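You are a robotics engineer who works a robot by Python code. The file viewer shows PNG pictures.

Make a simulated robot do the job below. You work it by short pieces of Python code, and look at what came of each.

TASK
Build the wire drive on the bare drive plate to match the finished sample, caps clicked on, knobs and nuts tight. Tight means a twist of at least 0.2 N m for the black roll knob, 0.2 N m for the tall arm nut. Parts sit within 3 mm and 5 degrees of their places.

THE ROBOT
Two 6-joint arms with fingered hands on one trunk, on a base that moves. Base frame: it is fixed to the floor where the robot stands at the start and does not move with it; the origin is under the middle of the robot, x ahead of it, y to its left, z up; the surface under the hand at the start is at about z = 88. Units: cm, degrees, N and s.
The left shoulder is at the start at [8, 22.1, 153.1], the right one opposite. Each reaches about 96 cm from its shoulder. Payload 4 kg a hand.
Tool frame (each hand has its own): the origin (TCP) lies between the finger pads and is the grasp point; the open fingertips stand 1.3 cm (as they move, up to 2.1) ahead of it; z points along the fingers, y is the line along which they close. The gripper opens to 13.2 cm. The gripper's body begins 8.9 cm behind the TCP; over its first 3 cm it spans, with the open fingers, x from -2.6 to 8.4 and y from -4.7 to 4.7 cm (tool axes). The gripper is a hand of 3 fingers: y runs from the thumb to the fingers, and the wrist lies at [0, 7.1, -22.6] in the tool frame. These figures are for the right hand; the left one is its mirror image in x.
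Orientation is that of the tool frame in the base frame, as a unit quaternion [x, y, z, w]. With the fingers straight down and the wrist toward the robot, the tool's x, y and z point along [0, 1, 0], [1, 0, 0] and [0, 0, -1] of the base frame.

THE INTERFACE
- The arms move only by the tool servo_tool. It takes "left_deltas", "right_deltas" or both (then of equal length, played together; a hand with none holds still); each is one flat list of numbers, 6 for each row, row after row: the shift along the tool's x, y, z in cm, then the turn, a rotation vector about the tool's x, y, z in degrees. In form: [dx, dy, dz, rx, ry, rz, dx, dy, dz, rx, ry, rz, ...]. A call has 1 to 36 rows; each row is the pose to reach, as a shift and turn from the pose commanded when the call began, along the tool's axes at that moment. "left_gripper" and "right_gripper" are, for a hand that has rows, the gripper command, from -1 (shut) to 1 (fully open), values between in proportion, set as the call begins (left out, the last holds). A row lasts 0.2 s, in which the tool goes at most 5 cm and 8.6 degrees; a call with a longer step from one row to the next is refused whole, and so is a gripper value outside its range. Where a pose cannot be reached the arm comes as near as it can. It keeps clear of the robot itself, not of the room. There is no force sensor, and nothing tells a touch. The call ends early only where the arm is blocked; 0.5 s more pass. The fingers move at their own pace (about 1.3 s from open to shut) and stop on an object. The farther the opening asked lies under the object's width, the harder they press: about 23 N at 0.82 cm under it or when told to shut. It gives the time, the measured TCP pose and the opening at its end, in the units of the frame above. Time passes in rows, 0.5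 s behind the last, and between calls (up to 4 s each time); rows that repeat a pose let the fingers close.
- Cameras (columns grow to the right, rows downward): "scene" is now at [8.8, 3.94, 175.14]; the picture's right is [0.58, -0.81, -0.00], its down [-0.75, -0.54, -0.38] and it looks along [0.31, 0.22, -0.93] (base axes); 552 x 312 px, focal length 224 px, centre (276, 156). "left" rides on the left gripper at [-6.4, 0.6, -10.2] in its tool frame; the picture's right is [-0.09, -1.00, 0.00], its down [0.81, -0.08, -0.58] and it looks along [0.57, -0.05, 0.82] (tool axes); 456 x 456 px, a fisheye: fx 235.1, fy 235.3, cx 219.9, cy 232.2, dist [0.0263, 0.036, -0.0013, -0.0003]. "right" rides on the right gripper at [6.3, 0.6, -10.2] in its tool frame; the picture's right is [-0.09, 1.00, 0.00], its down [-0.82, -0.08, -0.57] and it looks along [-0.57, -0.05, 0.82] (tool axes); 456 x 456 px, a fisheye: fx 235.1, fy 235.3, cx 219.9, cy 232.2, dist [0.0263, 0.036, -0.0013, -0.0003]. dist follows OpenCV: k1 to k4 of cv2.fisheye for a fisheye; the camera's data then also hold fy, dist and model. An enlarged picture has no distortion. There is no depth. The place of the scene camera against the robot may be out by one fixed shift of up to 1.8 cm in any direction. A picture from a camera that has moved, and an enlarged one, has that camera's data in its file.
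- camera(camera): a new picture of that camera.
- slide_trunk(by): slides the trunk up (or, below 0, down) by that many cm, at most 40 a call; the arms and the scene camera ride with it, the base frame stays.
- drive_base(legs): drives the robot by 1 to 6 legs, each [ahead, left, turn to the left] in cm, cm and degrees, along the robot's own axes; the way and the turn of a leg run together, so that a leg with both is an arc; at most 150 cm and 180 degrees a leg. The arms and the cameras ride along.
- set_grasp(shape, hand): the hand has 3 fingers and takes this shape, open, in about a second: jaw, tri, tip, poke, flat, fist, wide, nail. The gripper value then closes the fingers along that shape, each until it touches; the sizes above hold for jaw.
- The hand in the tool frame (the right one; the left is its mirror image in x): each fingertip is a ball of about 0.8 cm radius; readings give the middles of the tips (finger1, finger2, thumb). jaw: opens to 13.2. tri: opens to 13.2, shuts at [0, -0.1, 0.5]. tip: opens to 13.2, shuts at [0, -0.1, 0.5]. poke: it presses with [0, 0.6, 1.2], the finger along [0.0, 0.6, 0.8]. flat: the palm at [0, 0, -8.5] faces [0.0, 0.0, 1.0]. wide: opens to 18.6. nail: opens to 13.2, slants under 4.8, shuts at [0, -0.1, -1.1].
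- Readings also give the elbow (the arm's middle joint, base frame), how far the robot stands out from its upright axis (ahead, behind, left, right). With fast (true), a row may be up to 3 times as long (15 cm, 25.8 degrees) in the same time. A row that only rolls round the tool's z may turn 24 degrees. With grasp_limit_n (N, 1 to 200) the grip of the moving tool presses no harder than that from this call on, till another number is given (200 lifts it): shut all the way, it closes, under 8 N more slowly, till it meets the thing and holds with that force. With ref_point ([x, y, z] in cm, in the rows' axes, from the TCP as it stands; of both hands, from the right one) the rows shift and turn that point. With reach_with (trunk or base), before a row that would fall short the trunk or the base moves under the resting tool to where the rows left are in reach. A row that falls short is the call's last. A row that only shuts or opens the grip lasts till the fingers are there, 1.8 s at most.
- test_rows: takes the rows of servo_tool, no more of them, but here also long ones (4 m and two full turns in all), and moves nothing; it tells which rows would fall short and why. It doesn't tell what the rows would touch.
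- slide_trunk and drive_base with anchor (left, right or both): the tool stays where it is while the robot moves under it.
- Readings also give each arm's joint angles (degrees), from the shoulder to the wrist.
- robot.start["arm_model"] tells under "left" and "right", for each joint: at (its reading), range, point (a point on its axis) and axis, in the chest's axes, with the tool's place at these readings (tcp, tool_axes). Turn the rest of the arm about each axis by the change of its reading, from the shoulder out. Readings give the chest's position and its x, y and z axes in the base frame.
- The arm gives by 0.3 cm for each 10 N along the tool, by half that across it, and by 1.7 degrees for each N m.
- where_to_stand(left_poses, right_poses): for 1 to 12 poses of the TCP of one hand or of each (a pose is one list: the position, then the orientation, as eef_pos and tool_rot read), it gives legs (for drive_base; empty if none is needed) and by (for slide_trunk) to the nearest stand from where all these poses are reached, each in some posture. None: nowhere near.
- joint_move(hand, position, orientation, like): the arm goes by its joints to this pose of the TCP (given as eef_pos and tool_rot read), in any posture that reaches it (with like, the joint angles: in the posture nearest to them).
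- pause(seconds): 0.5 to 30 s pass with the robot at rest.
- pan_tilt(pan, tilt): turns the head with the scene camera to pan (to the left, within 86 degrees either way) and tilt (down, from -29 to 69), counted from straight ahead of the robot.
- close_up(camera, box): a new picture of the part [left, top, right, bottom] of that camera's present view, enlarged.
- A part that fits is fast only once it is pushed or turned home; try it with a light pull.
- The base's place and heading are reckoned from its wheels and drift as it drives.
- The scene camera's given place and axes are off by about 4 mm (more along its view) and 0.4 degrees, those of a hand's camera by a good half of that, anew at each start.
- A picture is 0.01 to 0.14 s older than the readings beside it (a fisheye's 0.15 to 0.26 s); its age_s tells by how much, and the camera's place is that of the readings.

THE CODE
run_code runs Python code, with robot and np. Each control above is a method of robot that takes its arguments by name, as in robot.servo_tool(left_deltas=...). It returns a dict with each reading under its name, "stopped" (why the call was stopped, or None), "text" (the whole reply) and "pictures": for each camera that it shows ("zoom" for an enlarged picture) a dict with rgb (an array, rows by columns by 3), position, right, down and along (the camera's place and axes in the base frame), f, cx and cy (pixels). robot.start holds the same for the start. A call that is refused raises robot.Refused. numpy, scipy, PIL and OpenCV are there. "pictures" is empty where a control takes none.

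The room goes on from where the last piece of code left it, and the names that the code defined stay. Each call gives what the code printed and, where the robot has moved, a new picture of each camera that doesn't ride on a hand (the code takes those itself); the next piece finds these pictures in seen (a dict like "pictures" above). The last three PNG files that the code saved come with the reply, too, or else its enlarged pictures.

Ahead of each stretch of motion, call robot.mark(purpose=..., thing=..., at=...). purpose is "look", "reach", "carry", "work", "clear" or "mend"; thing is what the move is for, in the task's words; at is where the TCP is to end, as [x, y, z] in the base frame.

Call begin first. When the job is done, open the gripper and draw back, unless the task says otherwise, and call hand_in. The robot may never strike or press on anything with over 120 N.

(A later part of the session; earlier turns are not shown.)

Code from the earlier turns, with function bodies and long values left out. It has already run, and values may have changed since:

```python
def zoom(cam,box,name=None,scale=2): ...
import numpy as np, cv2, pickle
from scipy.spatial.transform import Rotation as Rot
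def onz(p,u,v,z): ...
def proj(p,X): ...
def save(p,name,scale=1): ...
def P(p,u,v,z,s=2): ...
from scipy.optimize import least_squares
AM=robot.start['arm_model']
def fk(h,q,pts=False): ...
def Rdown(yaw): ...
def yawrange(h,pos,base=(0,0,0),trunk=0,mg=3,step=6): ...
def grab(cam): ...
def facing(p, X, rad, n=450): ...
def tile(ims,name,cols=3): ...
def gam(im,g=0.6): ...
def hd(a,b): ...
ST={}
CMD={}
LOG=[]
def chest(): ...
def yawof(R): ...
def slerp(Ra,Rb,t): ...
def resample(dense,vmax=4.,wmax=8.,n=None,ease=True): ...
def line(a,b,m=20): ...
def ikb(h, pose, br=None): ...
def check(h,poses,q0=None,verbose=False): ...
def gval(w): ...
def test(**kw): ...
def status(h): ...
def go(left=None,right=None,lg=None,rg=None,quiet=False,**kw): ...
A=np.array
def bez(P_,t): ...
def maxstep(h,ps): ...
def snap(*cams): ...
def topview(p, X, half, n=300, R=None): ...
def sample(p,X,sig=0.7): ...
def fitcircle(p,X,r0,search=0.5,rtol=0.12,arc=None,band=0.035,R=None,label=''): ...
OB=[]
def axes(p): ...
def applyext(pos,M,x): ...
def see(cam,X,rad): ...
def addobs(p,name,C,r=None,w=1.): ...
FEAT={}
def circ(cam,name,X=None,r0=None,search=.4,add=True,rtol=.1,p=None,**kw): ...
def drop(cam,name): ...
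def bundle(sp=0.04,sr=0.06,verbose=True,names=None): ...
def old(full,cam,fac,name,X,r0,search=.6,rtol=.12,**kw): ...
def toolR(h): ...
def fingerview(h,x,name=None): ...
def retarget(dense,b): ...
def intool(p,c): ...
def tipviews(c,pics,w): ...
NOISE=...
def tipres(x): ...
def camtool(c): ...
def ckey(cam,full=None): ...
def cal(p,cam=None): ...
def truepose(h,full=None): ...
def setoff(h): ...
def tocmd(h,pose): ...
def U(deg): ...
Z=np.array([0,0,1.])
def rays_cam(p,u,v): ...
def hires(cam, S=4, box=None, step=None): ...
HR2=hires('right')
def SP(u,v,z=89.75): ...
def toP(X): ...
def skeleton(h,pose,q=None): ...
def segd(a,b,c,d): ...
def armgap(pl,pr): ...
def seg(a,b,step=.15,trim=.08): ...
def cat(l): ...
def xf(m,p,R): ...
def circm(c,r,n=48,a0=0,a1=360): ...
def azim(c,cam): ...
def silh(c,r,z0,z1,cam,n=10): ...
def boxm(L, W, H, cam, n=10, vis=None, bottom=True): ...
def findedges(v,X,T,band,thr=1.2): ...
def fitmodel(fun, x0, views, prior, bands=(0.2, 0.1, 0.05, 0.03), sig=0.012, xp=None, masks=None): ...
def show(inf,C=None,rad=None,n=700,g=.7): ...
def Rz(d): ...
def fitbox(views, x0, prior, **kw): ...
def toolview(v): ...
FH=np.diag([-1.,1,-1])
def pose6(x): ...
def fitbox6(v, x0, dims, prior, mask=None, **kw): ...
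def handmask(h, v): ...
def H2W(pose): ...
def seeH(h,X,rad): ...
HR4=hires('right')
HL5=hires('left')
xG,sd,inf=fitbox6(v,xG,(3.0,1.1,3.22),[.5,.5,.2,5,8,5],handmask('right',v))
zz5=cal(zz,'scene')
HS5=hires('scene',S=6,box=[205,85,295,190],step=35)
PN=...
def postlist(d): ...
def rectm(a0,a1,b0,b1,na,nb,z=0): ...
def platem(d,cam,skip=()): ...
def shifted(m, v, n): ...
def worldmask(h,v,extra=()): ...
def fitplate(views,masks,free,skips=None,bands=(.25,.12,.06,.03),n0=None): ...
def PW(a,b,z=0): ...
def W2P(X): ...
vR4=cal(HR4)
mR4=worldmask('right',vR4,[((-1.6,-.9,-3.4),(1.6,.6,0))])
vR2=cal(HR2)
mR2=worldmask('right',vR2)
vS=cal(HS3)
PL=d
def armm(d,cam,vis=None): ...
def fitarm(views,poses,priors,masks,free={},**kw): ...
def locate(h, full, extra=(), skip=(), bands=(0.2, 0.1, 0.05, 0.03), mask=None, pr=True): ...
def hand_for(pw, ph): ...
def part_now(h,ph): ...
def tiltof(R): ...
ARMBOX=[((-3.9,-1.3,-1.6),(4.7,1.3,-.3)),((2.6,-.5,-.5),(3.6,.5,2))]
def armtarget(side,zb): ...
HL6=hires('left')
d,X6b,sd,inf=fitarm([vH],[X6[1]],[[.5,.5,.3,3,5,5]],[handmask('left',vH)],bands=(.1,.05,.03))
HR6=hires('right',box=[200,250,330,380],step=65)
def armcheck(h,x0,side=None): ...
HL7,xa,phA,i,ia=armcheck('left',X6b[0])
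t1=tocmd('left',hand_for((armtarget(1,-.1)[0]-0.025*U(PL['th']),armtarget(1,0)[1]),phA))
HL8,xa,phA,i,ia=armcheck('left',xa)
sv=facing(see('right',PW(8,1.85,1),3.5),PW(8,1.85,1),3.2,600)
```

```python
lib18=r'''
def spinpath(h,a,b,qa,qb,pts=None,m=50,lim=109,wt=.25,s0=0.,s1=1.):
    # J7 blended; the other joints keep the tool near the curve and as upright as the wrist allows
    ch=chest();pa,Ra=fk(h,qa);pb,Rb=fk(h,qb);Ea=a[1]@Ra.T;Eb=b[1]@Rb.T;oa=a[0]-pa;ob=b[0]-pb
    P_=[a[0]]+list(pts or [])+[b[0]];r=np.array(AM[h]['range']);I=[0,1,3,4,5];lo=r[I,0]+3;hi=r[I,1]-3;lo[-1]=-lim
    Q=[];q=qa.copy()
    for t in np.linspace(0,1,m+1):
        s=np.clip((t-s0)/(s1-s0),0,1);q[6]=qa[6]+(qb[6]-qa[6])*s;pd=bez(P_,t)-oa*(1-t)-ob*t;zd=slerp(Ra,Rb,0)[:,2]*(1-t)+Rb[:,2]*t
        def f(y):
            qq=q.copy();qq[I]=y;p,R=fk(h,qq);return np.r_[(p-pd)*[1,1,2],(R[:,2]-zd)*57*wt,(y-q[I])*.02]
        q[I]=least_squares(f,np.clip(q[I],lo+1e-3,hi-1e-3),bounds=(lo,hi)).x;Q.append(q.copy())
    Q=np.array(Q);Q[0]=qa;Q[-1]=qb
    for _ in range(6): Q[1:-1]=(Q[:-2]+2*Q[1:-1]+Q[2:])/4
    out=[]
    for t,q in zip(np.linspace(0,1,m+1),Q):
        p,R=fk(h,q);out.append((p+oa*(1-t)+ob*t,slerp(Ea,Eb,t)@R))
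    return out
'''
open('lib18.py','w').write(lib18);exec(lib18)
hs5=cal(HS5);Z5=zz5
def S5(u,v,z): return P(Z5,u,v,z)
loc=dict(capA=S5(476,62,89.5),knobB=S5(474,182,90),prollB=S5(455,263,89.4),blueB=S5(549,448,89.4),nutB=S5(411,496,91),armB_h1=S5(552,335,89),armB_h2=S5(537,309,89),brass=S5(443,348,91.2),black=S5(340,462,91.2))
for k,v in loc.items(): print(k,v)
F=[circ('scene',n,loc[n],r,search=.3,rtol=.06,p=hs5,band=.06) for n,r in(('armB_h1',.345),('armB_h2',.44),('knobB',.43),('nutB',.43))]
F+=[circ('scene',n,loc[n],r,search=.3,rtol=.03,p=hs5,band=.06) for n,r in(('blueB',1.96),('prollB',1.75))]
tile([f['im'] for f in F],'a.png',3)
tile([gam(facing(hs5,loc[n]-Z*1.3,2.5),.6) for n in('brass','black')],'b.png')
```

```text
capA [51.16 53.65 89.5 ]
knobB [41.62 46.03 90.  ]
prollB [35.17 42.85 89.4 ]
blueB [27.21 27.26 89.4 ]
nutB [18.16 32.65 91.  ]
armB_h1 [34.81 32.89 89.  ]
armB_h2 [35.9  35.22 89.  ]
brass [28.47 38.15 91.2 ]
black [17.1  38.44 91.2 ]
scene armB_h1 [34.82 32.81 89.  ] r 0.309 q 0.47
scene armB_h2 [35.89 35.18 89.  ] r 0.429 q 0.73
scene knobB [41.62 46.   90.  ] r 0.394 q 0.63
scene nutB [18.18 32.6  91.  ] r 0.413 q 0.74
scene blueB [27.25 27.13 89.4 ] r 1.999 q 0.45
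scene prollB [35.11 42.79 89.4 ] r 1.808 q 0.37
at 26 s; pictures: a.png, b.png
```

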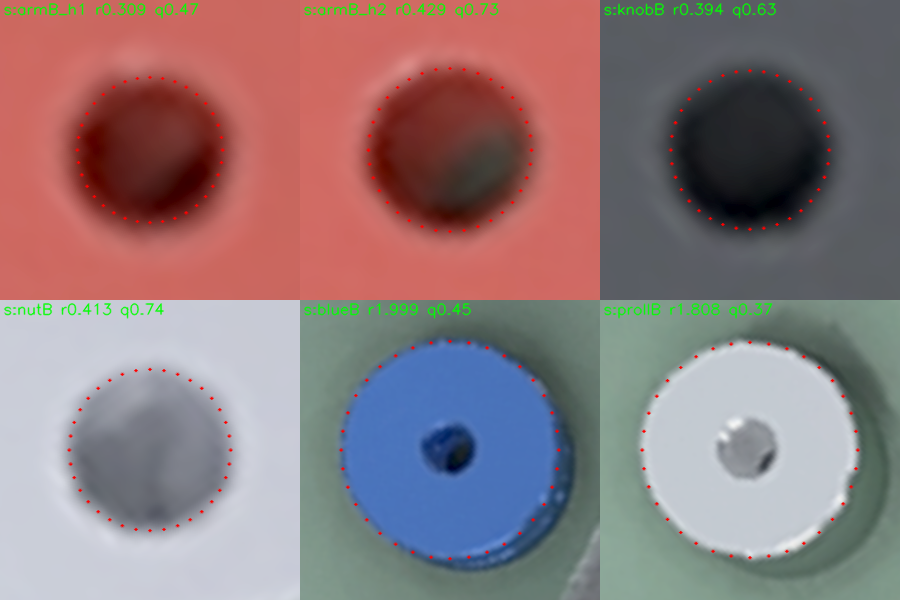

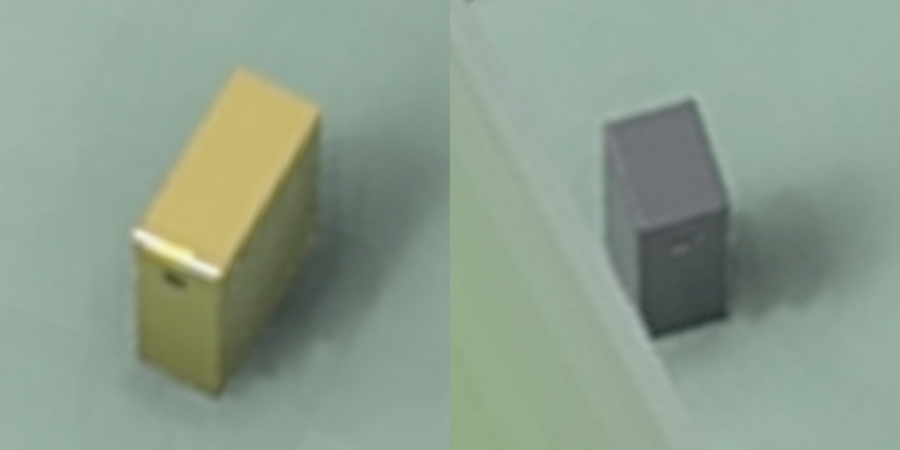

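```python
v5=cal(HL5);F=[]
for n in('gearA','nutA','knobA'): F.append(circ('left',n,search=.45,rtol=.05,p=v5))
F.append(circ('left','orangeA',search=.45,rtol=.02,p=v5))
F.append(circ('left','blueA',(42.1,22.5,89.4),1.96,search=.6,rtol=.02,p=v5))
F.append(circ('left','prollA',(46.6,11.8,89.4),1.75,search=.6,rtol=.04,p=v5))
v4=cal(HR4)
F.append(circ('right','orangeA',search=.3,rtol=.02,p=v4))
v2=cal(HR2)
for n in('gearA','nutA'): F.append(circ('right',n,search=.45,rtol=.05,p=v2))
tile([f['im'] for f in F],'a.png',5)
for H,ex in((HL5,ARMBOX),(HL6,ARMBOX),(HL7,ARMBOX),(HL8,ARMBOX)): print(NOISE[ckey('left',H)][:3])
sv=ST['left_fingertips']
VV=[cal(dict(H,raw=H['raw'])) for H in(HL5,HL6,HL7,HL8)]
n0=[]
keep=dict(NOISE)
for H in(HL5,HL6,HL7,HL8):
    N=NOISE.pop(ckey('left',H));n0+=list(N[:3]-A([0,0,.25]))+list(np.degrees(N[3:]))
VV=[cal(H) for H in(HL5,HL6,HL7,HL8)];MM=[worldmask('left',v,ARMBOX) for v in VV]
NOISE.update(keep)
PLs=dict(PL);PL['z']-=.25
d,N,sd,inf=fitplate(VV+[vR4,vR2,vS],MM+[mR4,mR2,None],{**{k:.03 for k in PN},'th':.5,'x':.2,'y':.2,'z':.3},bands=(.2,.1,.05,.03),n0=np.r_[n0,np.tile([0,0,-.2,0,0,0],3)])
print({k:(round(float(d[k]),3),round(float(sd[k]),3)) for k in PN});print(N);PL=PLs
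```

```text
left gearA [49.24 25.58 88.96] r 0.419 q 0.86
left nutA [52.63 18.27 90.97] r 0.425 q 0.79
left knobA [54.83 10.55 89.99] r 0.389 q 0.53
left orangeA [48.84 -0.17 89.38] r 2.011 q 0.70
left blueA [42.03 22.7  89.4 ] r 1.998 q 0.53
left prollA [46.63 11.94 89.4 ] r 1.805 q 0.77
right orangeA [48.73  0.07 89.38] r 1.972 q 0.68
right gearA [49.44 25.59 88.96] r 0.401 q 0.30
right nutA [52.89 18.11 90.97] r 0.461 q 0.37
[-0.08  0.06  0.24]
[0.01 0.1  0.34]
[-0.1   0.07  0.31]
[-0.07  0.14  0.49]
{'x': (35.806, 0.029), 'y': (4.814, 0.03), 'z': (89.52, 0.034), 'th': (291.757, 0.032), 'a0': (-11.523, 0.012), 'a1': (11.506, 0.011), 'b0': (-7.185, 0.008), 'b1': (4.815, 0.006), 'Cha': (0.744, 0.004), 'Chb': (0.59, 0.004), 'La': (-7.604, 0.011), 'Lha': (1.536, 0.008), 'Lb': (-0.001, 0.008), 'Lhb': (0.599, 0.006), 'Ra': (7.601, 0.014), 'Rha': (1.224, 0.012), 'Rb': (-0.001, 0.01), 'Rhb': (0.578, 0.008), 'lab0': (4.82, 0.008), 'lab1': (11.0, 0.018), 'lab2': (-6.875, 0.01), 'lab3': (-5.13, 0.011), 'studa': (9.015, 0.01), 'studb': (1.844, 0.007), 'studr': (0.393, 0.004), 'studh': (2.822, 0.013), 'pina': (6.393, 0.01), 'pinb': (1.841, 0.009), 'pinr': (0.299, 0.007), 'pinh': (1.118, 0.018), 'rolla': (3.305, 0.004), 'rollb': (-2.019, 0.005), 'rollr': (0.395, 0.002), 'rollh': (4.025, 0.012), 'pnb': (-3.909, 0.008), 'pnr': (0.397, 0.003), 'pnh': (2.862, 0.015)}
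[[-0.09  0.02  0.01 -0.02 -0.   -0.05]
 [ 0.03  0.06  0.1  -0.02  0.02 -0.06]
 [-0.08  0.03  0.05  0.01 -0.01  0.04]
 [-0.03  0.1   0.27 -0.04 -0.    0.02]
 [ 0.1  -0.08 -0.15 -0.14 -0.04 -0.01]
 [ 0.01 -0.13 -0.16 -0.09  0.03 -0.01]
 [ 0.05  0.02 -0.12  0.04  0.01 -0.01]]
at 26 s; pictures: a.png
```

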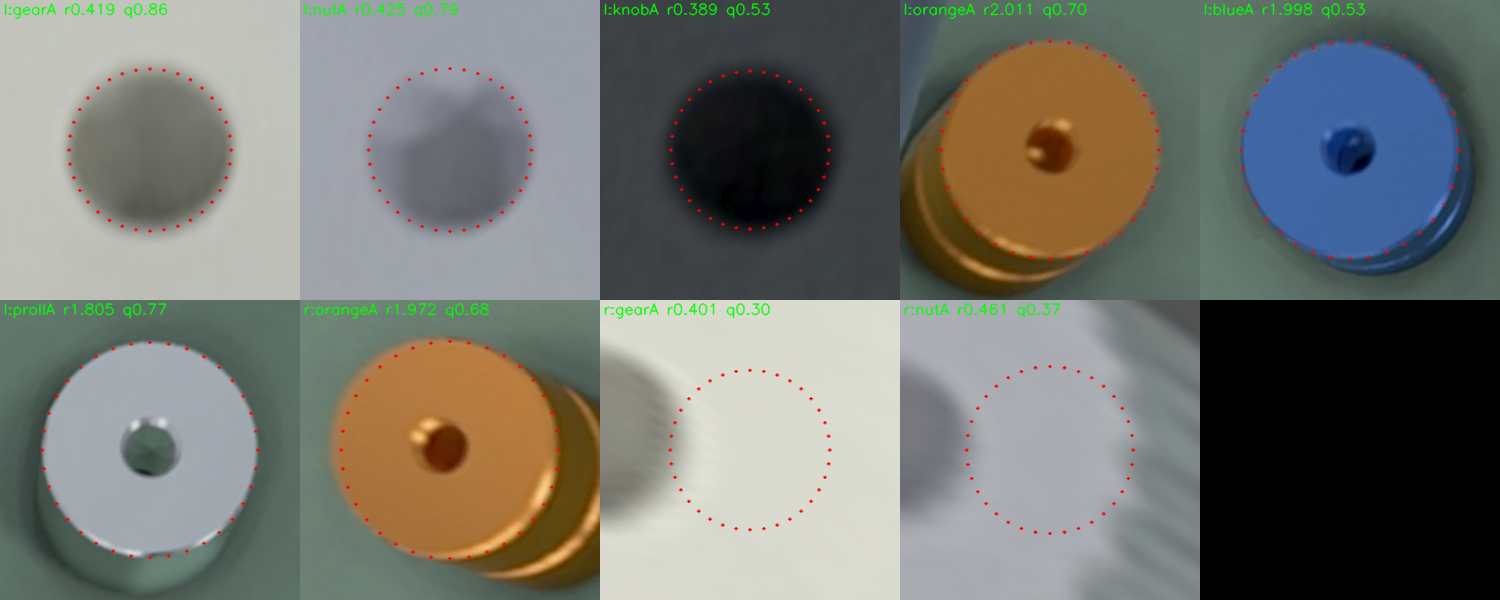

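```python
OB[:]=[o for o in OB if not(o['cam']=='right' and o['key'] in(ckey('right',HR2),ckey('right',HR4)))]
PL.update(x=35.80,y=4.82,z=89.6,th=291.757,Cha=.74,Chb=.59,Lha=1.54,Rha=1.235,Lhb=.59,Rhb=.585,rolla=3.3,studr=.393,rollr=.395,rollh=4.02,studh=2.82,pnh=2.86,pnb=-3.915,pinh=1.12,lab0=4.81,lab2=-6.87,lab3=-5.13)
thB=hd(FEAT['armB_h2'][:3],FEAT['armB_h1'][:3]);print(thB)
robot.mark(purpose='clear',thing='red arm',at=list(np.round(CMD['left'][0]+A([0,0,5]),1)))
up0=(CMD['left'][0]+A([0,0,.15]),CMD['left'][1])
r=go(left=[up0],lg=gval(3.3),quiet=True)
up=(CMD['left'][0]+A([0,0,5.5]),CMD['left'][1])
bB=(A([34.8,32.85,94.5]),Rdown(thB-90));qb=ikb('left',bB);qa=ikb('left',up);print(qa,qb)
dd=line(CMD['left'],up)+spinpath('left',up,bB,qa,qb,pts=[A([41,6,103]),A([44,22,103]),A([37,33,101])])[1:]
ps=resample(dd,wmax=8.4);print(len(ps),maxstep('left',ps));check('left',ps,verbose=True)
test(left=ps[:36])
```

```text
245.726119987002
[ -45.26   -2.79    0.    105.69  -37.64  -87.26 -116.66] [ 34.09 -20.59   0.   118.39  34.16 -76.85 120.02]
42 (np.float64(3.58), np.float64(8.26))
[39.78 -0.3  92.9 ] 202 tilt 2 [ -45.   -3.    0.  100.  -38.  -83. -113.] 32
[39.79 -0.24 96.48] 203 tilt 2 [ -45.   -3.    0.  106.  -38.  -88. -116.] 27
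[39.89  0.42 96.99] 211 tilt 2 [ -45.   -2.    0.  105.  -40.  -93. -111.] 22
[40.01  1.09 97.5 ] 220 tilt 1 [ -44.   -1.    0.  105.  -41.  -98. -105.] 17
[40.15  1.8  98.  ] 228 tilt 0 [ -43.   -0.    0.  106.  -42. -102. -100.] 13
[40.31  2.62 98.45] 236 tilt 2 [ -42.   -1.    0.  106.  -43. -106.  -94.] 9
[40.49  3.61 98.85] 243 tilt 5 [ -41.   -2.    0.  108.  -43. -108.  -87.] 7
[40.66  4.74 99.21] 250 tilt 10 [ -40.   -4.    0.  111.  -43. -109.  -80.] 6
[40.79  5.95 99.55] 257 tilt 14 [ -38.   -6.    0.  114.  -42. -109.  -73.] 6
[40.87  7.22 99.86] 264 tilt 18 [ -37.   -9.    0.  116.  -41. -109.  -66.] 6
[ 40.91   8.52 100.13] 270 tilt 22 [ -35.  -11.    0.  119.  -39. -109.  -59.] 6
[ 40.91   9.81 100.36] 277 tilt 26 [ -32.  -13.    0.  121.  -36. -109.  -52.] 6
[ 40.89  11.09 100.54] 284 tilt 29 [ -30.  -14.    0.  122.  -33. -109.  -46.] 6
[ 40.84  12.32 100.68] 291 tilt 31 [ -27.  -16.    0.  124.  -30. -109.  -39.] 6
[ 40.77  13.51 100.79] 298 tilt 33 [ -24.  -17.    0.  125.  -27. -109.  -33.] 6
[ 40.68  14.65 100.86] 306 tilt 35 [ -21.  -18.    0.  126.  -23. -109.  -27.] 6
[ 40.58  15.74 100.91] 315 tilt 36 [ -18.  -19.    0.  127.  -19. -109.  -22.] 6
[ 40.46  16.79 100.92] 324 tilt 37 [ -15.  -20.    0.  127.  -15. -109.  -16.] 6
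[ 40.34  17.79 100.92] 333 tilt 38 [ -12.  -20.    0.  128.  -10. -109.  -11.] 6
[ 40.2   18.76 100.9 ] 343 tilt 39 [  -8.  -21.    0.  128.   -6. -109.   -6.] 6
[ 40.06  19.71 100.85] 354 tilt 39 [  -5.  -21.    0.  129.   -2. -109.   -1.] 6
[ 39.91  20.63 100.8 ] 4 tilt 38 [  -1.  -21.    0.  129.    3. -109.    4.] 6
[ 39.74  21.54 100.72] 14 tilt 38 [   2.  -22.    0.  129.    7. -109.   10.] 6
[ 39.57  22.44 100.62] 24 tilt 37 [   5.  -22.    0.  129.   11. -109.   15.] 6
[ 39.38  23.34 100.51] 33 tilt 36 [   9.  -21.    0.  128.   16. -109.   20.] 6
[ 39.18  24.23 100.37] 42 tilt 34 [  12.  -21.    0.  128.   20. -109.   25.] 6
[ 38.96  25.13 100.2 ] 50 tilt 32 [  15.  -21.    0.  127.   23. -109.   31.] 6
[ 38.73  26.02 100.  ] 58 tilt 30 [  18.  -20.    0.  127.   27. -109.   37.] 6
[38.47 26.91 99.77] 65 tilt 28 [  21.  -20.    0.  126.   30. -109.   43.] 6
[38.2  27.79 99.51] 72 tilt 25 [  23.  -19.    0.  125.   33. -109.   50.] 6
[37.9  28.64 99.2 ] 79 tilt 21 [  25.  -18.    0.  124.   35. -109.   56.] 6
[37.58 29.46 98.86] 86 tilt 18 [  27.  -17.    0.  122.   37. -109.   63.] 6
[37.24 30.22 98.48] 92 tilt 13 [  29.  -15.    0.  121.   39. -109.   70.] 6
[36.89 30.92 98.07] 99 tilt 9 [  31.  -14.    0.  119.   40. -109.   77.] 6
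[36.53 31.5  97.64] 106 tilt 5 [  32.  -13.    0.  118.   41. -108.   84.] 7
[36.18 31.95 97.18] 114 tilt 2 [  33.  -13.    0.  117.   41. -105.   91.] 10
[35.88 32.26 96.69] 122 tilt 0 [  34.  -14.    0.  117.   40. -101.   97.] 14
[35.59 32.47 96.19] 130 tilt 0 [ 34. -15.   0. 117.  39. -96. 102.] 19
[35.32 32.63 95.66] 138 tilt 0 [ 34. -17.   0. 118.  38. -90. 108.] 25
[35.06 32.75 95.11] 147 tilt 0 [ 34. -19.   0. 118.  36. -84. 113.] 29
[34.88 32.82 94.69] 153 tilt 0 [ 34. -20.   0. 118.  35. -79. 118.] 29
[34.8  32.85 94.5 ] 156 tilt 0 [ 34. -21.   0. 118.  34. -77. 120.] 29
left hand would fall short: row 25, 26, 27, 28, 29, 30, 31, 32, 33, 34, 35, 36 (row 25: joint 6 at its end (1 is at the shoulder); short by 0.5 cm and 153.0 degrees; another posture of the arm reaches the last pose; with reach_with the robot looks for a place from which the rows are in reach)
left fingertips at the last pose, as now bent (base frame): [[36.3, 34.5, 96.9], [34.1, 33.5, 96.8], [37.2, 29.4, 96.9]]
at 27 s; pictures: scene
```

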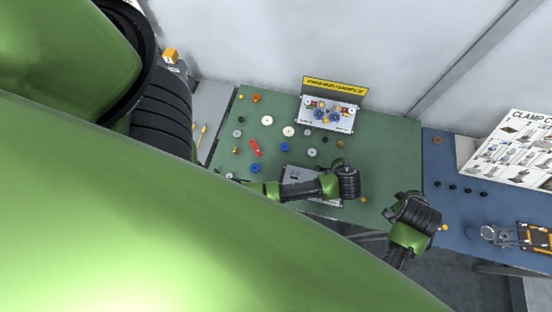

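```python
lib19=r'''
def rows_of(h,poses):
    p0,R0=CMD[h];out=[];last=np.zeros(3)
    for p,R in poses:
        rv=np.degrees(Rot.from_matrix(R0.T@R).as_rotvec());n=np.linalg.norm(rv)
        if n>1e-6:
            alt=rv*(1-360/n)
            if np.linalg.norm(alt-last)<np.linalg.norm(rv-last): rv=alt
        last=rv;out+=list(R0.T@(np.asarray(p)-p0))+list(rv)
    return [round(float(v),4) for v in out]
def ok_rows(**kw):
    r=robot.test_rows(**{h+'_deltas':rows_of(h,p) for h,p in kw.items()})
    if 'every row is in reach' not in r['text']: print(r['text']);return False
    return True
def rvstep(h,ps):
    r=np.array([0]*6+rows_of(h,ps)).reshape(-1,6);d=np.diff(r,axis=0);return np.linalg.norm(d[:,:3],axis=1).max().round(2),np.linalg.norm(d[:,3:],axis=1).max().round(2)
'''
open('lib19.py','w').write(lib19);exec(lib19)
ps=resample(dd,vmax=3.5,wmax=11);print(len(ps),maxstep('left',ps),rvstep('left',ps))
if ok_rows(left=ps):
    robot.mark(purpose='reach',thing='second red arm',at=[34.8,32.85,89.4])
    r=go(left=ps,fast=True,lg=gval(3.9))
```

```text
34 (np.float64(3.33), np.float64(10.47)) (np.float64(3.33), np.float64(17.16))
left t 34.1 pos [34.92 32.66 94.73] yaw 155.7 err [ 0.12 -0.19  0.23] rot err [-0.22  0.13 -0.06] w 3.93 q [34, -21, 0, 118, 34, -76, 120] chest z 153.16
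at 34 s; pictures: scene
```

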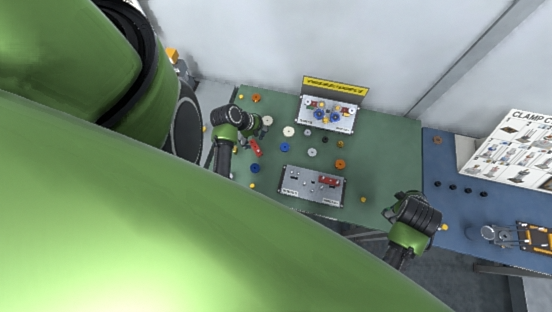

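```python
HL9=hires('left');v=cal(HL9)
d,X,sd,inf=fitarm([v],[[34.8,32.85,88.9,thB,0,0]],[[.5,.5,.4,3,.1,.1]],[worldmask('left',v)],bands=(.4,.2,.1,.05,.03));print(X,sd)
setoff('left');save(HL9['rgb'][:1400],'a.png',.5)
grab('scene');z=zoom('scene',[266,160,358,212])
tile([show(inf[0],n=600),z],'b.png')
grab('right');v=seeH('right',(0,0,-1),3);xG,sd,inf=fitbox6(v,xG,(3.0,1.1,3.22),[.5,.5,.2,5,8,5],handmask('right',v));print(xG,sd)
```

```text
[[ 34.88  32.69  88.75 246.5   -0.01   0.  ]] [[0.   0.01 0.02 0.06 0.09 0.09]]
left true-cmd [ 0.13 -0.24  0.13] [-0.31  0.22 -0.2 ]
[ 0.08 -0.14 -0.09  0.28  3.27  1.41] [0.02 0.01 0.03 0.37 0.32 0.19]
at 34 s; pictures: a.png, b.png
```

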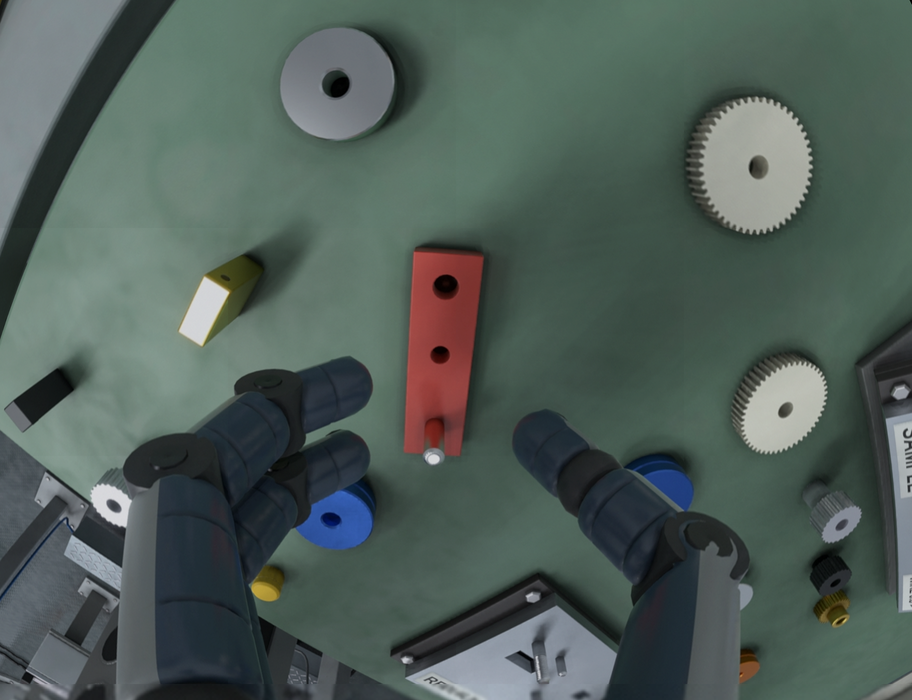

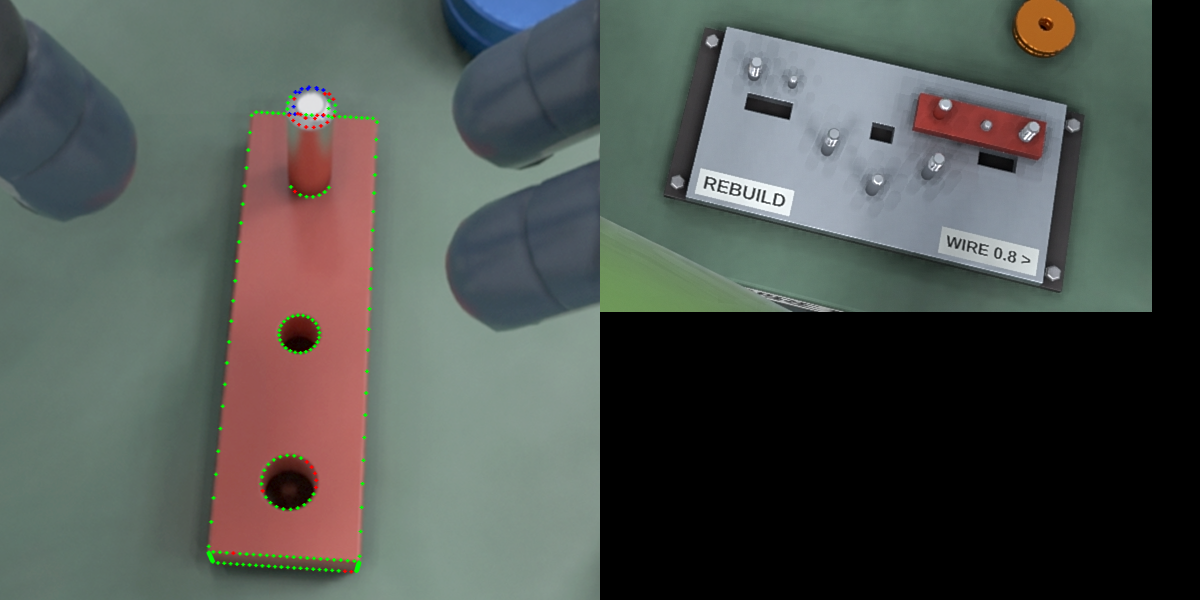

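```python
xB=X[0]
x2,sd,inf=fitbox6(v,xG,(3.0,1.1,3.22),[.5,.5,.2,5,8,5],handmask('right',v),bands=(.3,.2,.1,.05,.03));print(x2,sd)
tile([show(inf[0],rad=2.6,n=700)],'a.png');print(ST['right_fingertips'],ST['right_width'])
for L in LOG[5:]: print(L['clock'],L['right_fingertips'],L['right_width'])
```

```text
[ 0.09 -0.14 -0.09  0.1   3.08  1.42] [0.02 0.01 0.03 0.28 0.26 0.19]
[[1.21, 1.05, 0.48], [-1.21, 0.97, 0.49], [-0.02, -1.26, 0.44]] 0.71
11.5 [[1.18, 1.92, 0.61], [-1.22, 1.99, 0.61], [0.05, -2.1, 0.35]] 2.15
12.8 [[1.22, 1.15, 0.48], [-1.19, 1.12, 0.56], [0.01, -1.04, 0.26]] 0.72
16.0 [[1.22, 1.15, 0.48], [-1.19, 1.12, 0.56], [0.01, -1.04, 0.26]] 0.69
19.8 [[1.22, 1.15, 0.48], [-1.19, 1.12, 0.56], [0.01, -1.04, 0.26]] 0.74
21.8 [[1.22, 1.15, 0.48], [-1.19, 1.12, 0.56], [0.01, -1.04, 0.26]] 0.74
23.7 [[1.22, 1.15, 0.48], [-1.19, 1.12, 0.56], [0.01, -1.04, 0.26]] 0.71
25.6 [[1.22, 1.15, 0.48], [-1.19, 1.12, 0.56], [0.01, -1.04, 0.26]] 0.71
26.8 [[1.22, 1.15, 0.48], [-1.19, 1.12, 0.56], [0.01, -1.04, 0.26]] 0.71
34.1 [[1.21, 1.05, 0.48], [-1.21, 0.97, 0.49], [-0.02, -1.26, 0.44]] 0.71
at 34 s; pictures: a.png
```

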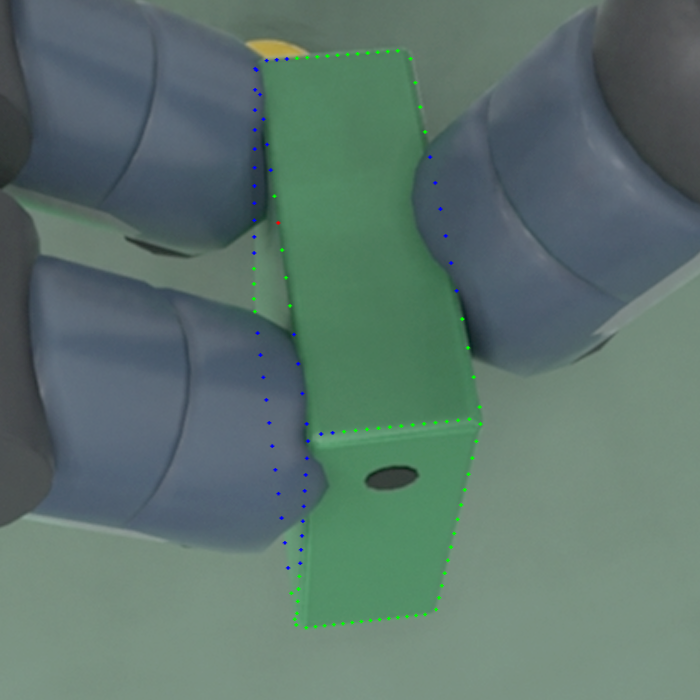

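```python
xG=x2
g=tocmd('left',hand_for(pose6([*xB[:4],0,0]),pose6([0,-.04,-.46,180,0,0])));print(g[0],yawof(g[1]))
robot.mark(purpose='reach',thing='second red arm',at=list(np.round(g[0],1)))
r=go(left=resample(line(CMD['left'],g),vmax=1.5),lg=gval(3.2));print(ST['left_fingertips'])
r=go(left=[g],lg=-1);print(ST['left_fingertips'])
```

```text
[34.72 32.95 89.08] 156.69823940918465
left t 35.6 pos [34.74 32.79 89.47] yaw 156.6 err [ 0.02 -0.16  0.39] rot err [ 0.1   0.21 -0.11] w 3.21 q [33, -21, 0, 110, 35, -68, 116] chest z 153.17
[[-1.16, 2.41, 0.51], [1.09, 2.47, 0.54], [0.0, -2.45, 0.48]]
left t 36.4 pos [34.74 32.81 89.48] yaw 156.6 err [ 0.02 -0.14  0.4 ] rot err [ 0.16  0.12 -0.11] w 2.11 q [34, -21, 0, 109, 35, -68, 115] chest z 153.12
[[-1.21, 1.72, 0.5], [1.16, 1.8, 0.49], [-0.02, -1.92, 0.44]]
at 36 s; pictures: scene
```

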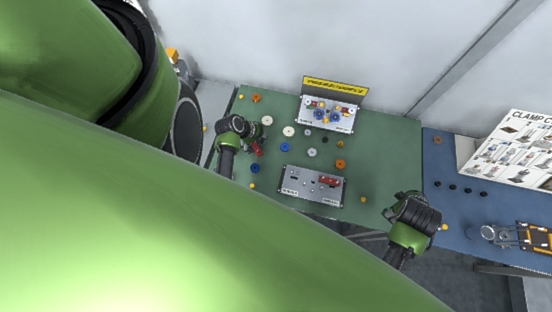

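```python
grab('left');setoff('left');vH=seeH('left',(0,0,-.5),5)
d,X,sd,inf=fitarm([vH],[[0,-.04,-.5,180,0,0]],[[.5,.5,.3,3,5,5]],[handmask('left',vH)],bands=(.3,.15,.08,.04,.03));print(X)
xa=X[0];phA=pose6(xa);tile([show(inf[0],n=600)],'a.png')
OFFp=(A([0.0,-.17,.22]),np.eye(3))
hv=hand_for(armtarget(-1,3.5),phA);hv=(hv[0]-OFFp[0],hv[1]);print(hv[0],yawof(hv[1]))
up=(CMD['left'][0]+A([0,0,4]),CMD['left'][1]);b=(hv[0]+A([0,0,2]),hv[1])
qa=ikb('left',up);qb=ikb('left',b);print(qa,qb)
dd=line(CMD['left'],up)+spinpath('left',up,b,qa,qb,pts=[A([36,33,102]),A([44,24,103]),A([38,15,102])])[1:]+line(b,hv)[1:]
ps=resample(dd,vmax=2.5,wmax=11);print(len(ps),rvstep('left',ps),check('left',ps)[0]);print(ok_rows(left=ps))
for p,R in ps[::2]:
    pp,RR=H2W((p,R));lo=min((pp+RR@(phA[0]+phA[1]@A(c)))[2] for c in[(x,y,-1) for x in(-3.8,4.5) for y in(-1.2,1.2)]);print(p,round(yawof(R)),round(lo,1),end=' | ')
```

```text
left true-cmd [ 0.28 -0.33  0.35] [ 0.04  0.09 -0.07]
[[ -0.02  -0.08  -0.58 178.75   0.04   0.41]]
[35.07 11.61 94.46] 203.00560950301323
[ 34.03 -20.94   0.   116.11  34.12 -73.81 119.15] [ -32.35  -20.61    0.    121.55  -32.83  -78.03 -124.49]
34 (np.float64(2.45), np.float64(16.74)) 5.9742399152391386
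True
[34.72 32.95 90.3 ] 157 88.7 | [34.9  32.86 93.93] 147 92.3 | [35.43 32.55 95.71] 126 94.1 | [36.1  31.85 97.28] 105 95.3 | [36.87 30.5  98.6 ] 88 95.8 | [37.53 28.87 99.58] 70 96.3 | [ 38.03  27.2  100.2 ] 51 97.0 | [ 38.37  25.56 100.56] 28 97.9 | [ 38.57  23.94 100.75] 2 98.6 | [ 38.66  22.28 100.8 ] 336 98.0 | [ 38.6  20.5 100.7] 313 97.5 | [ 38.35  18.58 100.41] 294 97.3 | [37.87 16.56 99.89] 276 97.1 | [37.12 14.63 99.16] 259 97.1 | [36.29 13.21 98.25] 238 96.6 | [35.53 12.23 97.18] 217 95.6 | [35.07 11.61 95.32] 203 93.7 |
at 36 s; pictures: scene, a.png
```

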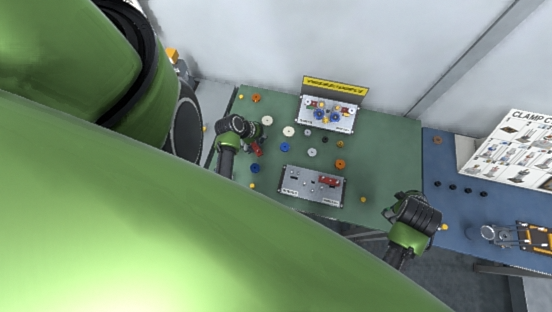

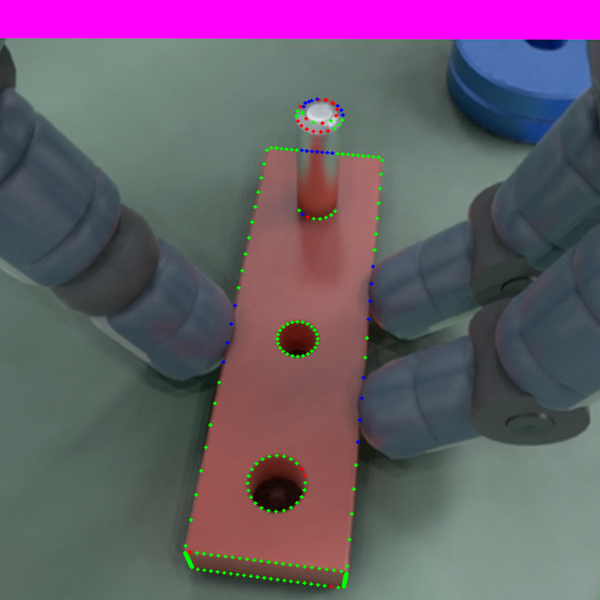

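```python
robot.mark(purpose='carry',thing='second red arm',at=[35.1,11.5,91.2])
r=go(left=ps,fast=True);print(ST['left_fingertips'])
```

```text
left t 43.8 pos [35.09 11.54 94.7 ] yaw 202.8 err [ 0.02 -0.07  0.24] rot err [-0.05  0.19 -0.16] w 0.0 q [-33, -21, 0, 118, -34, -75, -122] chest z 153.06
[[-1.14, 0.15, 0.32], [1.24, 0.03, 0.27], [0.0, -0.21, 0.08]]
at 44 s; pictures: scene
```

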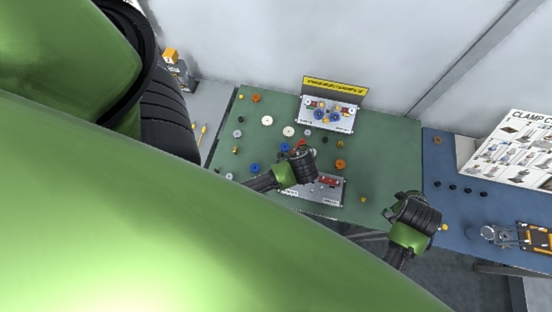

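```python
lib20=r'''
LASTN={}
PLACED=[]   # cylinders and boxes on the plate that hide its edges, in plate axes: (lo,hi)
def platemask(X,v):
    Y=W2P(X);c=W2P(v['position']);ok=np.ones(len(X),bool);d=Y-c
    for lo,hi in PLACED:
        t0=(np.array(lo)-c)/d;t1=(np.array(hi)-c)/d;a=np.minimum(t0,t1).max(1);b=np.maximum(t0,t1).min(1)
        ok&=~((a<b)&(a<1.0)&(Y[:,2]<hi[2]+.05))
    return ok
def locate(h,full,extra=(),skip=None,pr=True,starts=None):
    k=ckey(h,full);NOISE.pop(k,None);v=cal(full);m=worldmask(h,v,extra) if h!='scene' else (lambda X:True)
    skip=SKIP if skip is None else skip
    R=Rz(PL['th']);o=PW(0,0,0);M=xf(platem(PL,R.T@(v['position']-o),skip),o,R)
    keep=m(M[0])&platemask(M[0],v);uv=proj(v,M[0]);keep&=(uv.min(1)>10)&(uv.max(1)<v['rgb'].shape[1]-10);M=(M[0][keep],M[1][keep]);best=None
    for x0 in starts or [LASTN.get(h,np.zeros(6)),np.array([0,0,.25,0,0,0]),np.array([0,0,-.25,0,0,0])]:
        x,sd,inf=fitmodel(lambda x,kk:shifted(M,v,x),x0,[v],[.2]*3+[.15]*3,bands=(.25,.15,.08,.04,.03),xp=np.zeros(6))
        i=inf[0];sc=(i['w']*(np.abs(i['e'])<.02)).sum()
        if best is None or sc>best[0]: best=(sc,x,sd,i)
    sc,x,sd,i=best;NOISE[k]=np.r_[x[:3],np.radians(x[3:])];LASTN[h]=x;ok=i['w']>0
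    if pr: print(h,'cam err',np.round(x,3),'sd',np.round(sd,3),'n',len(ok),ok.sum(),'inl %.2f'%(np.abs(i['e'][ok])<.02).mean())
    return i
SKIP=[]
'''
open('lib20.py','w').write(lib20);exec(lib20)
PLACED.append(((1.8,.6,-.05),(10.3,3.1,1.05)));SKIP+=['pinR']
ARMBOX=[((-4.7,-1.3,-1.7),(3.9,1.3,-.3)),((-3.6,-.5,-.5),(-2.6,.5,2))]
HL10,xa,phA,i,ia=armcheck('left',xa)
tile([show(i,n=750),show(ia,n=750)],'a.png',2)
```

```text
left cam err [-0.01 -0.    0.28  0.01  0.16 -0.02] sd [0.03 0.02 0.02 0.06 0.07 0.03] n 223 206 inl 0.84
left true-cmd [-0.03 -0.05  0.41] [-0.02  0.39 -0.18]
in hand [ -0.1   -0.15  -0.63 178.98  -0.62   2.31]
h1 [-6.45  1.93  4.63] h2 [-9.05  1.93  4.55] tilt [-1.5  -0.95]
at 44 s; pictures: a.png
```

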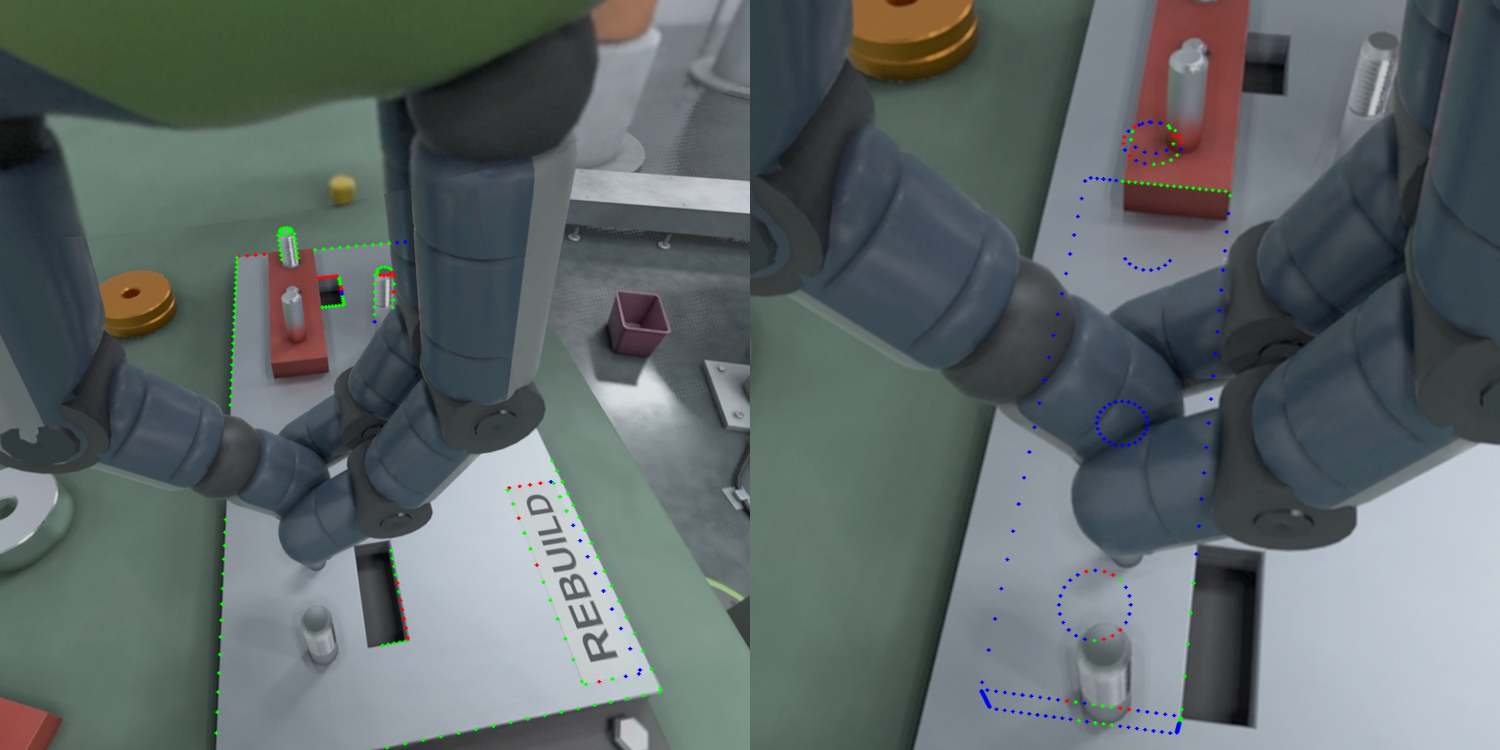

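```python
grab('scene');zz=zoom('scene',[215,100,345,190],'a.png');zz10=cal(zz,'scene')
save(HL10['rgb'][:1400],'b.png',.6)
grab('right');v=seeH('right',(0,0,-1),3);xG,sd,inf=fitbox6(v,xG,(3.0,1.1,3.22),[.5,.5,.2,5,8,5],handmask('right',v),bands=(.3,.2,.1,.05,.03));print(xG,sd,ST['right_fingertips'])
```

```text
[ 0.07  0.06 -0.04  1.51 -3.81  1.29] [0.02 0.01 0.04 0.29 0.26 0.21] [[1.2, 1.14, 0.48], [-1.16, 1.1, 0.51], [-0.02, -1.15, 0.33]]
at 44 s; pictures: a.png, b.png
```

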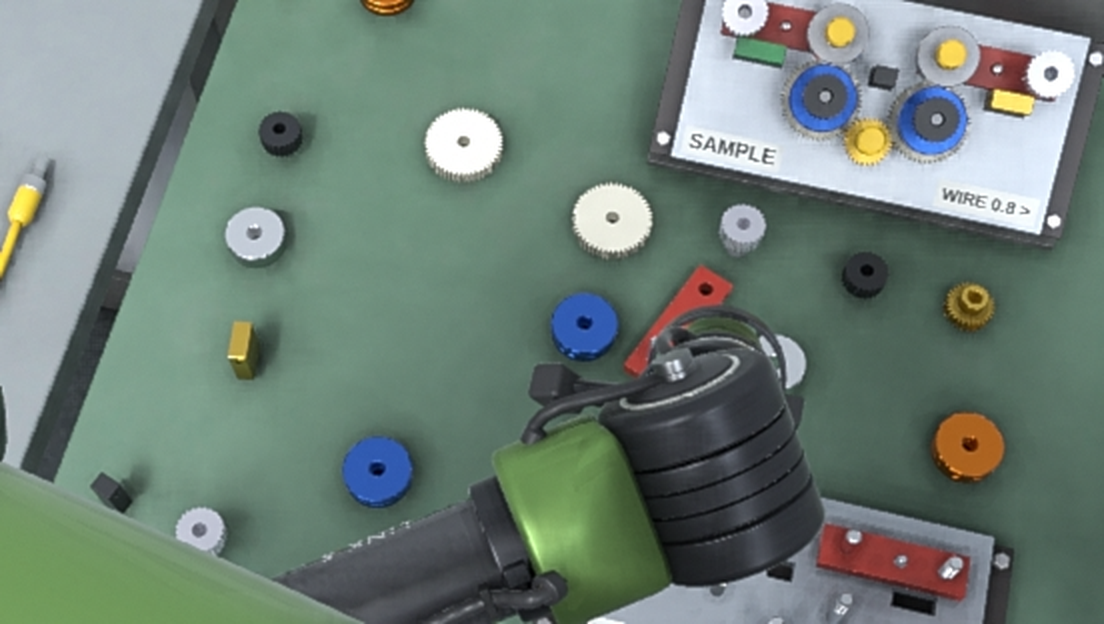

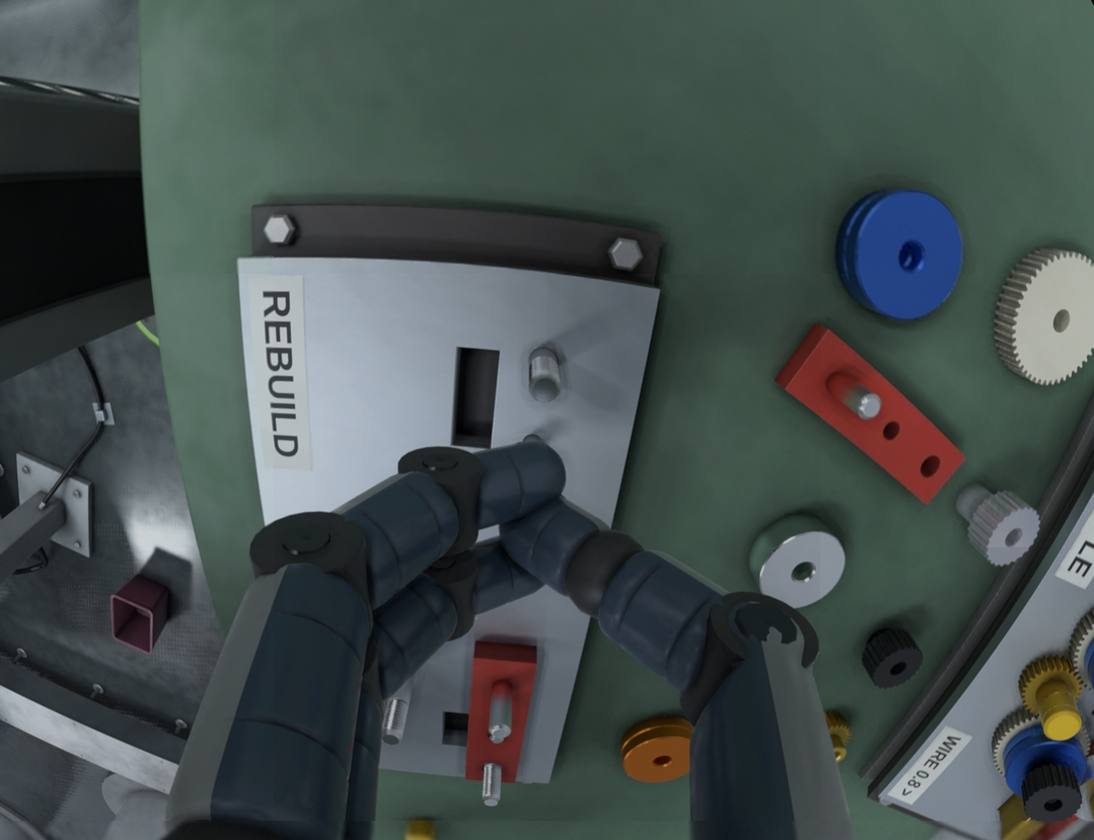

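```python
def sphere_outline(f,im,C,r,col):
    d=C-f['position'];d/=np.linalg.norm(d);a=np.cross(d,Z);a/=np.linalg.norm(a);b=np.cross(d,a);t=np.linspace(0,6.283,60)
    for u,v in proj(f,C+r*(np.outer(np.cos(t),a)+np.outer(np.sin(t),b))): cv2.circle(im,(int(u),int(v)),1,col,-1)
    u,v=proj(f,C);cv2.circle(im,(int(u),int(v)),3,col,-1)
p6,R6=truepose('left',HL6);vr=cal(HR6);f=facing(vr,p6-Z*.5,3.6,900);im=gam(f).copy()
for t in [[-1.27,1.73,0.49],[1.18,1.76,0.33],[0.03,-1.81,0.44]]: sphere_outline(f,im,p6+R6@A(t),.8,(255,255,0))
vH=toolview(HL6);f2=facing(vH,A([0,0,-.5]),3.6,900);im2=gam(f2).copy()
for t in [[-1.27,1.73,0.49],[1.18,1.76,0.33],[0.03,-1.81,0.44]]: sphere_outline(f2,im2,FH@A(t),.8,(255,255,0))
tile([im,im2],'a.png',2)
```

```text
at 44 s; pictures: a.png
```

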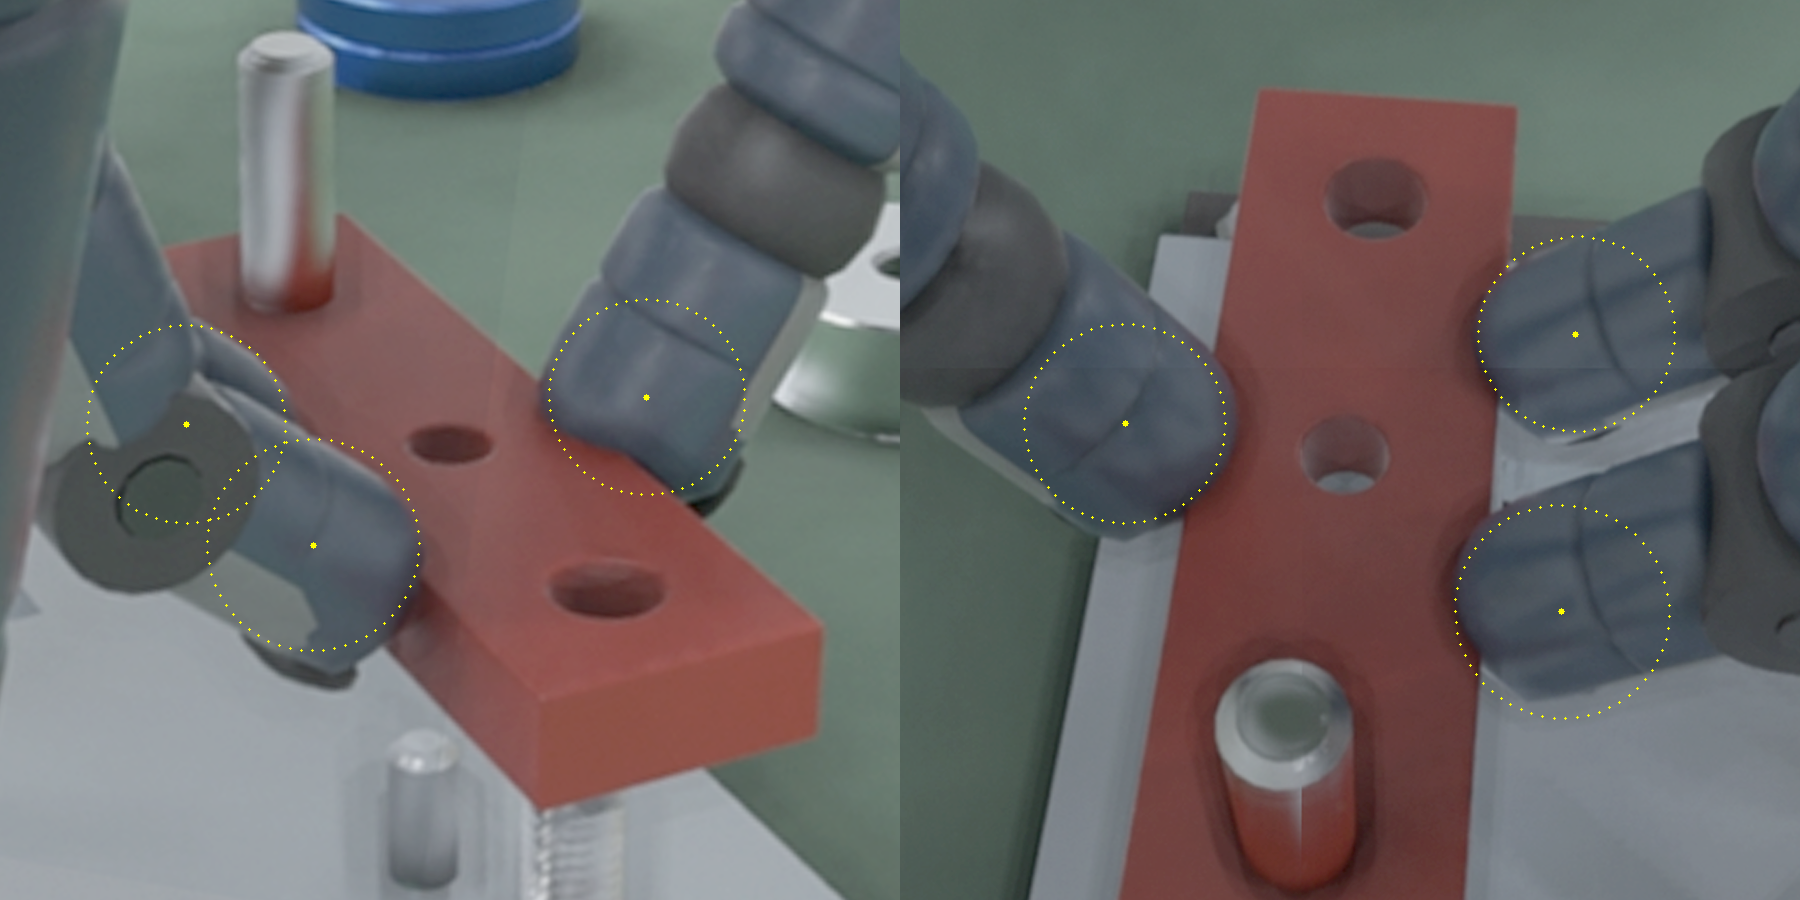

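```python
v=cal(HL10)
def V10(u,w,z): return onz(v,(u+.5)/.6-.5,(w+.5)/.6-.5,z)
h1=V10(890,430,88.9);h2=V10(930,466,88.9);print(h1,h2,hd(h2,h1))
d,X,sd,inf=fitarm([v],[[*h1,hd(h2,h1),0,0]],[[.5,.5,.3,3,.1,.1]],[None],bands=(.3,.2,.1,.05,.03));print(X,sd);xB=X[0]
F=[circ('left',n,search=.45,rtol=.03,p=v,add=False) for n in('blueA','prollA','nutA')]
tile([show(inf[0],n=600,rad=8)]+[f['im'] for f in F],'a.png',2)
for tr in(0,5.3):
    for P_ in ((46,18.3,89.5),(34,31,89.5),(38,30,89.5),(35.1,11.6,91.2),(35.1,11.6,94.5)):
        print(tr,P_,yawrange('left',P_,trunk=tr,mg=2,step=2))
```

```text
[45.79 18.01 88.9 ] [48.43 18.01 88.9 ] 179.89004009664657
[[ 45.84  18.04  88.92 179.56  -0.    -0.01]] [[0.02 0.   0.02 0.07 0.09 0.08]]
left blueA [41.96 22.64 89.4 ] r 1.982 q 0.48
left prollA [46.53 11.95 89.4 ] r 1.794 q 0.64
left nutA [52.47 18.21 90.97] r 0.418 q 0.68
0 (46, 18.3, 89.5) [(182, 292), (416, 526)]
0 (34, 31, 89.5) [(204, 310), (446, 552)]
0 (38, 30, 89.5) [(200, 308), (440, 548)]
0 (35.1, 11.6, 91.2) [(164, 266), (410, 510)]
0 (35.1, 11.6, 94.5) [(166, 258), (416, 510)]
5.3 (46, 18.3, 89.5) [(180, 314), (394, 528)]
5.3 (34, 31, 89.5) [(204, 328), (428, 552)]
5.3 (38, 30, 89.5) [(200, 326), (422, 548)]
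5.3 (35.1, 11.6, 91.2) [(164, 282), (394, 512)]
5.3 (35.1, 11.6, 94.5) [(164, 272), (404, 512)]
at 44 s; pictures: a.png
```

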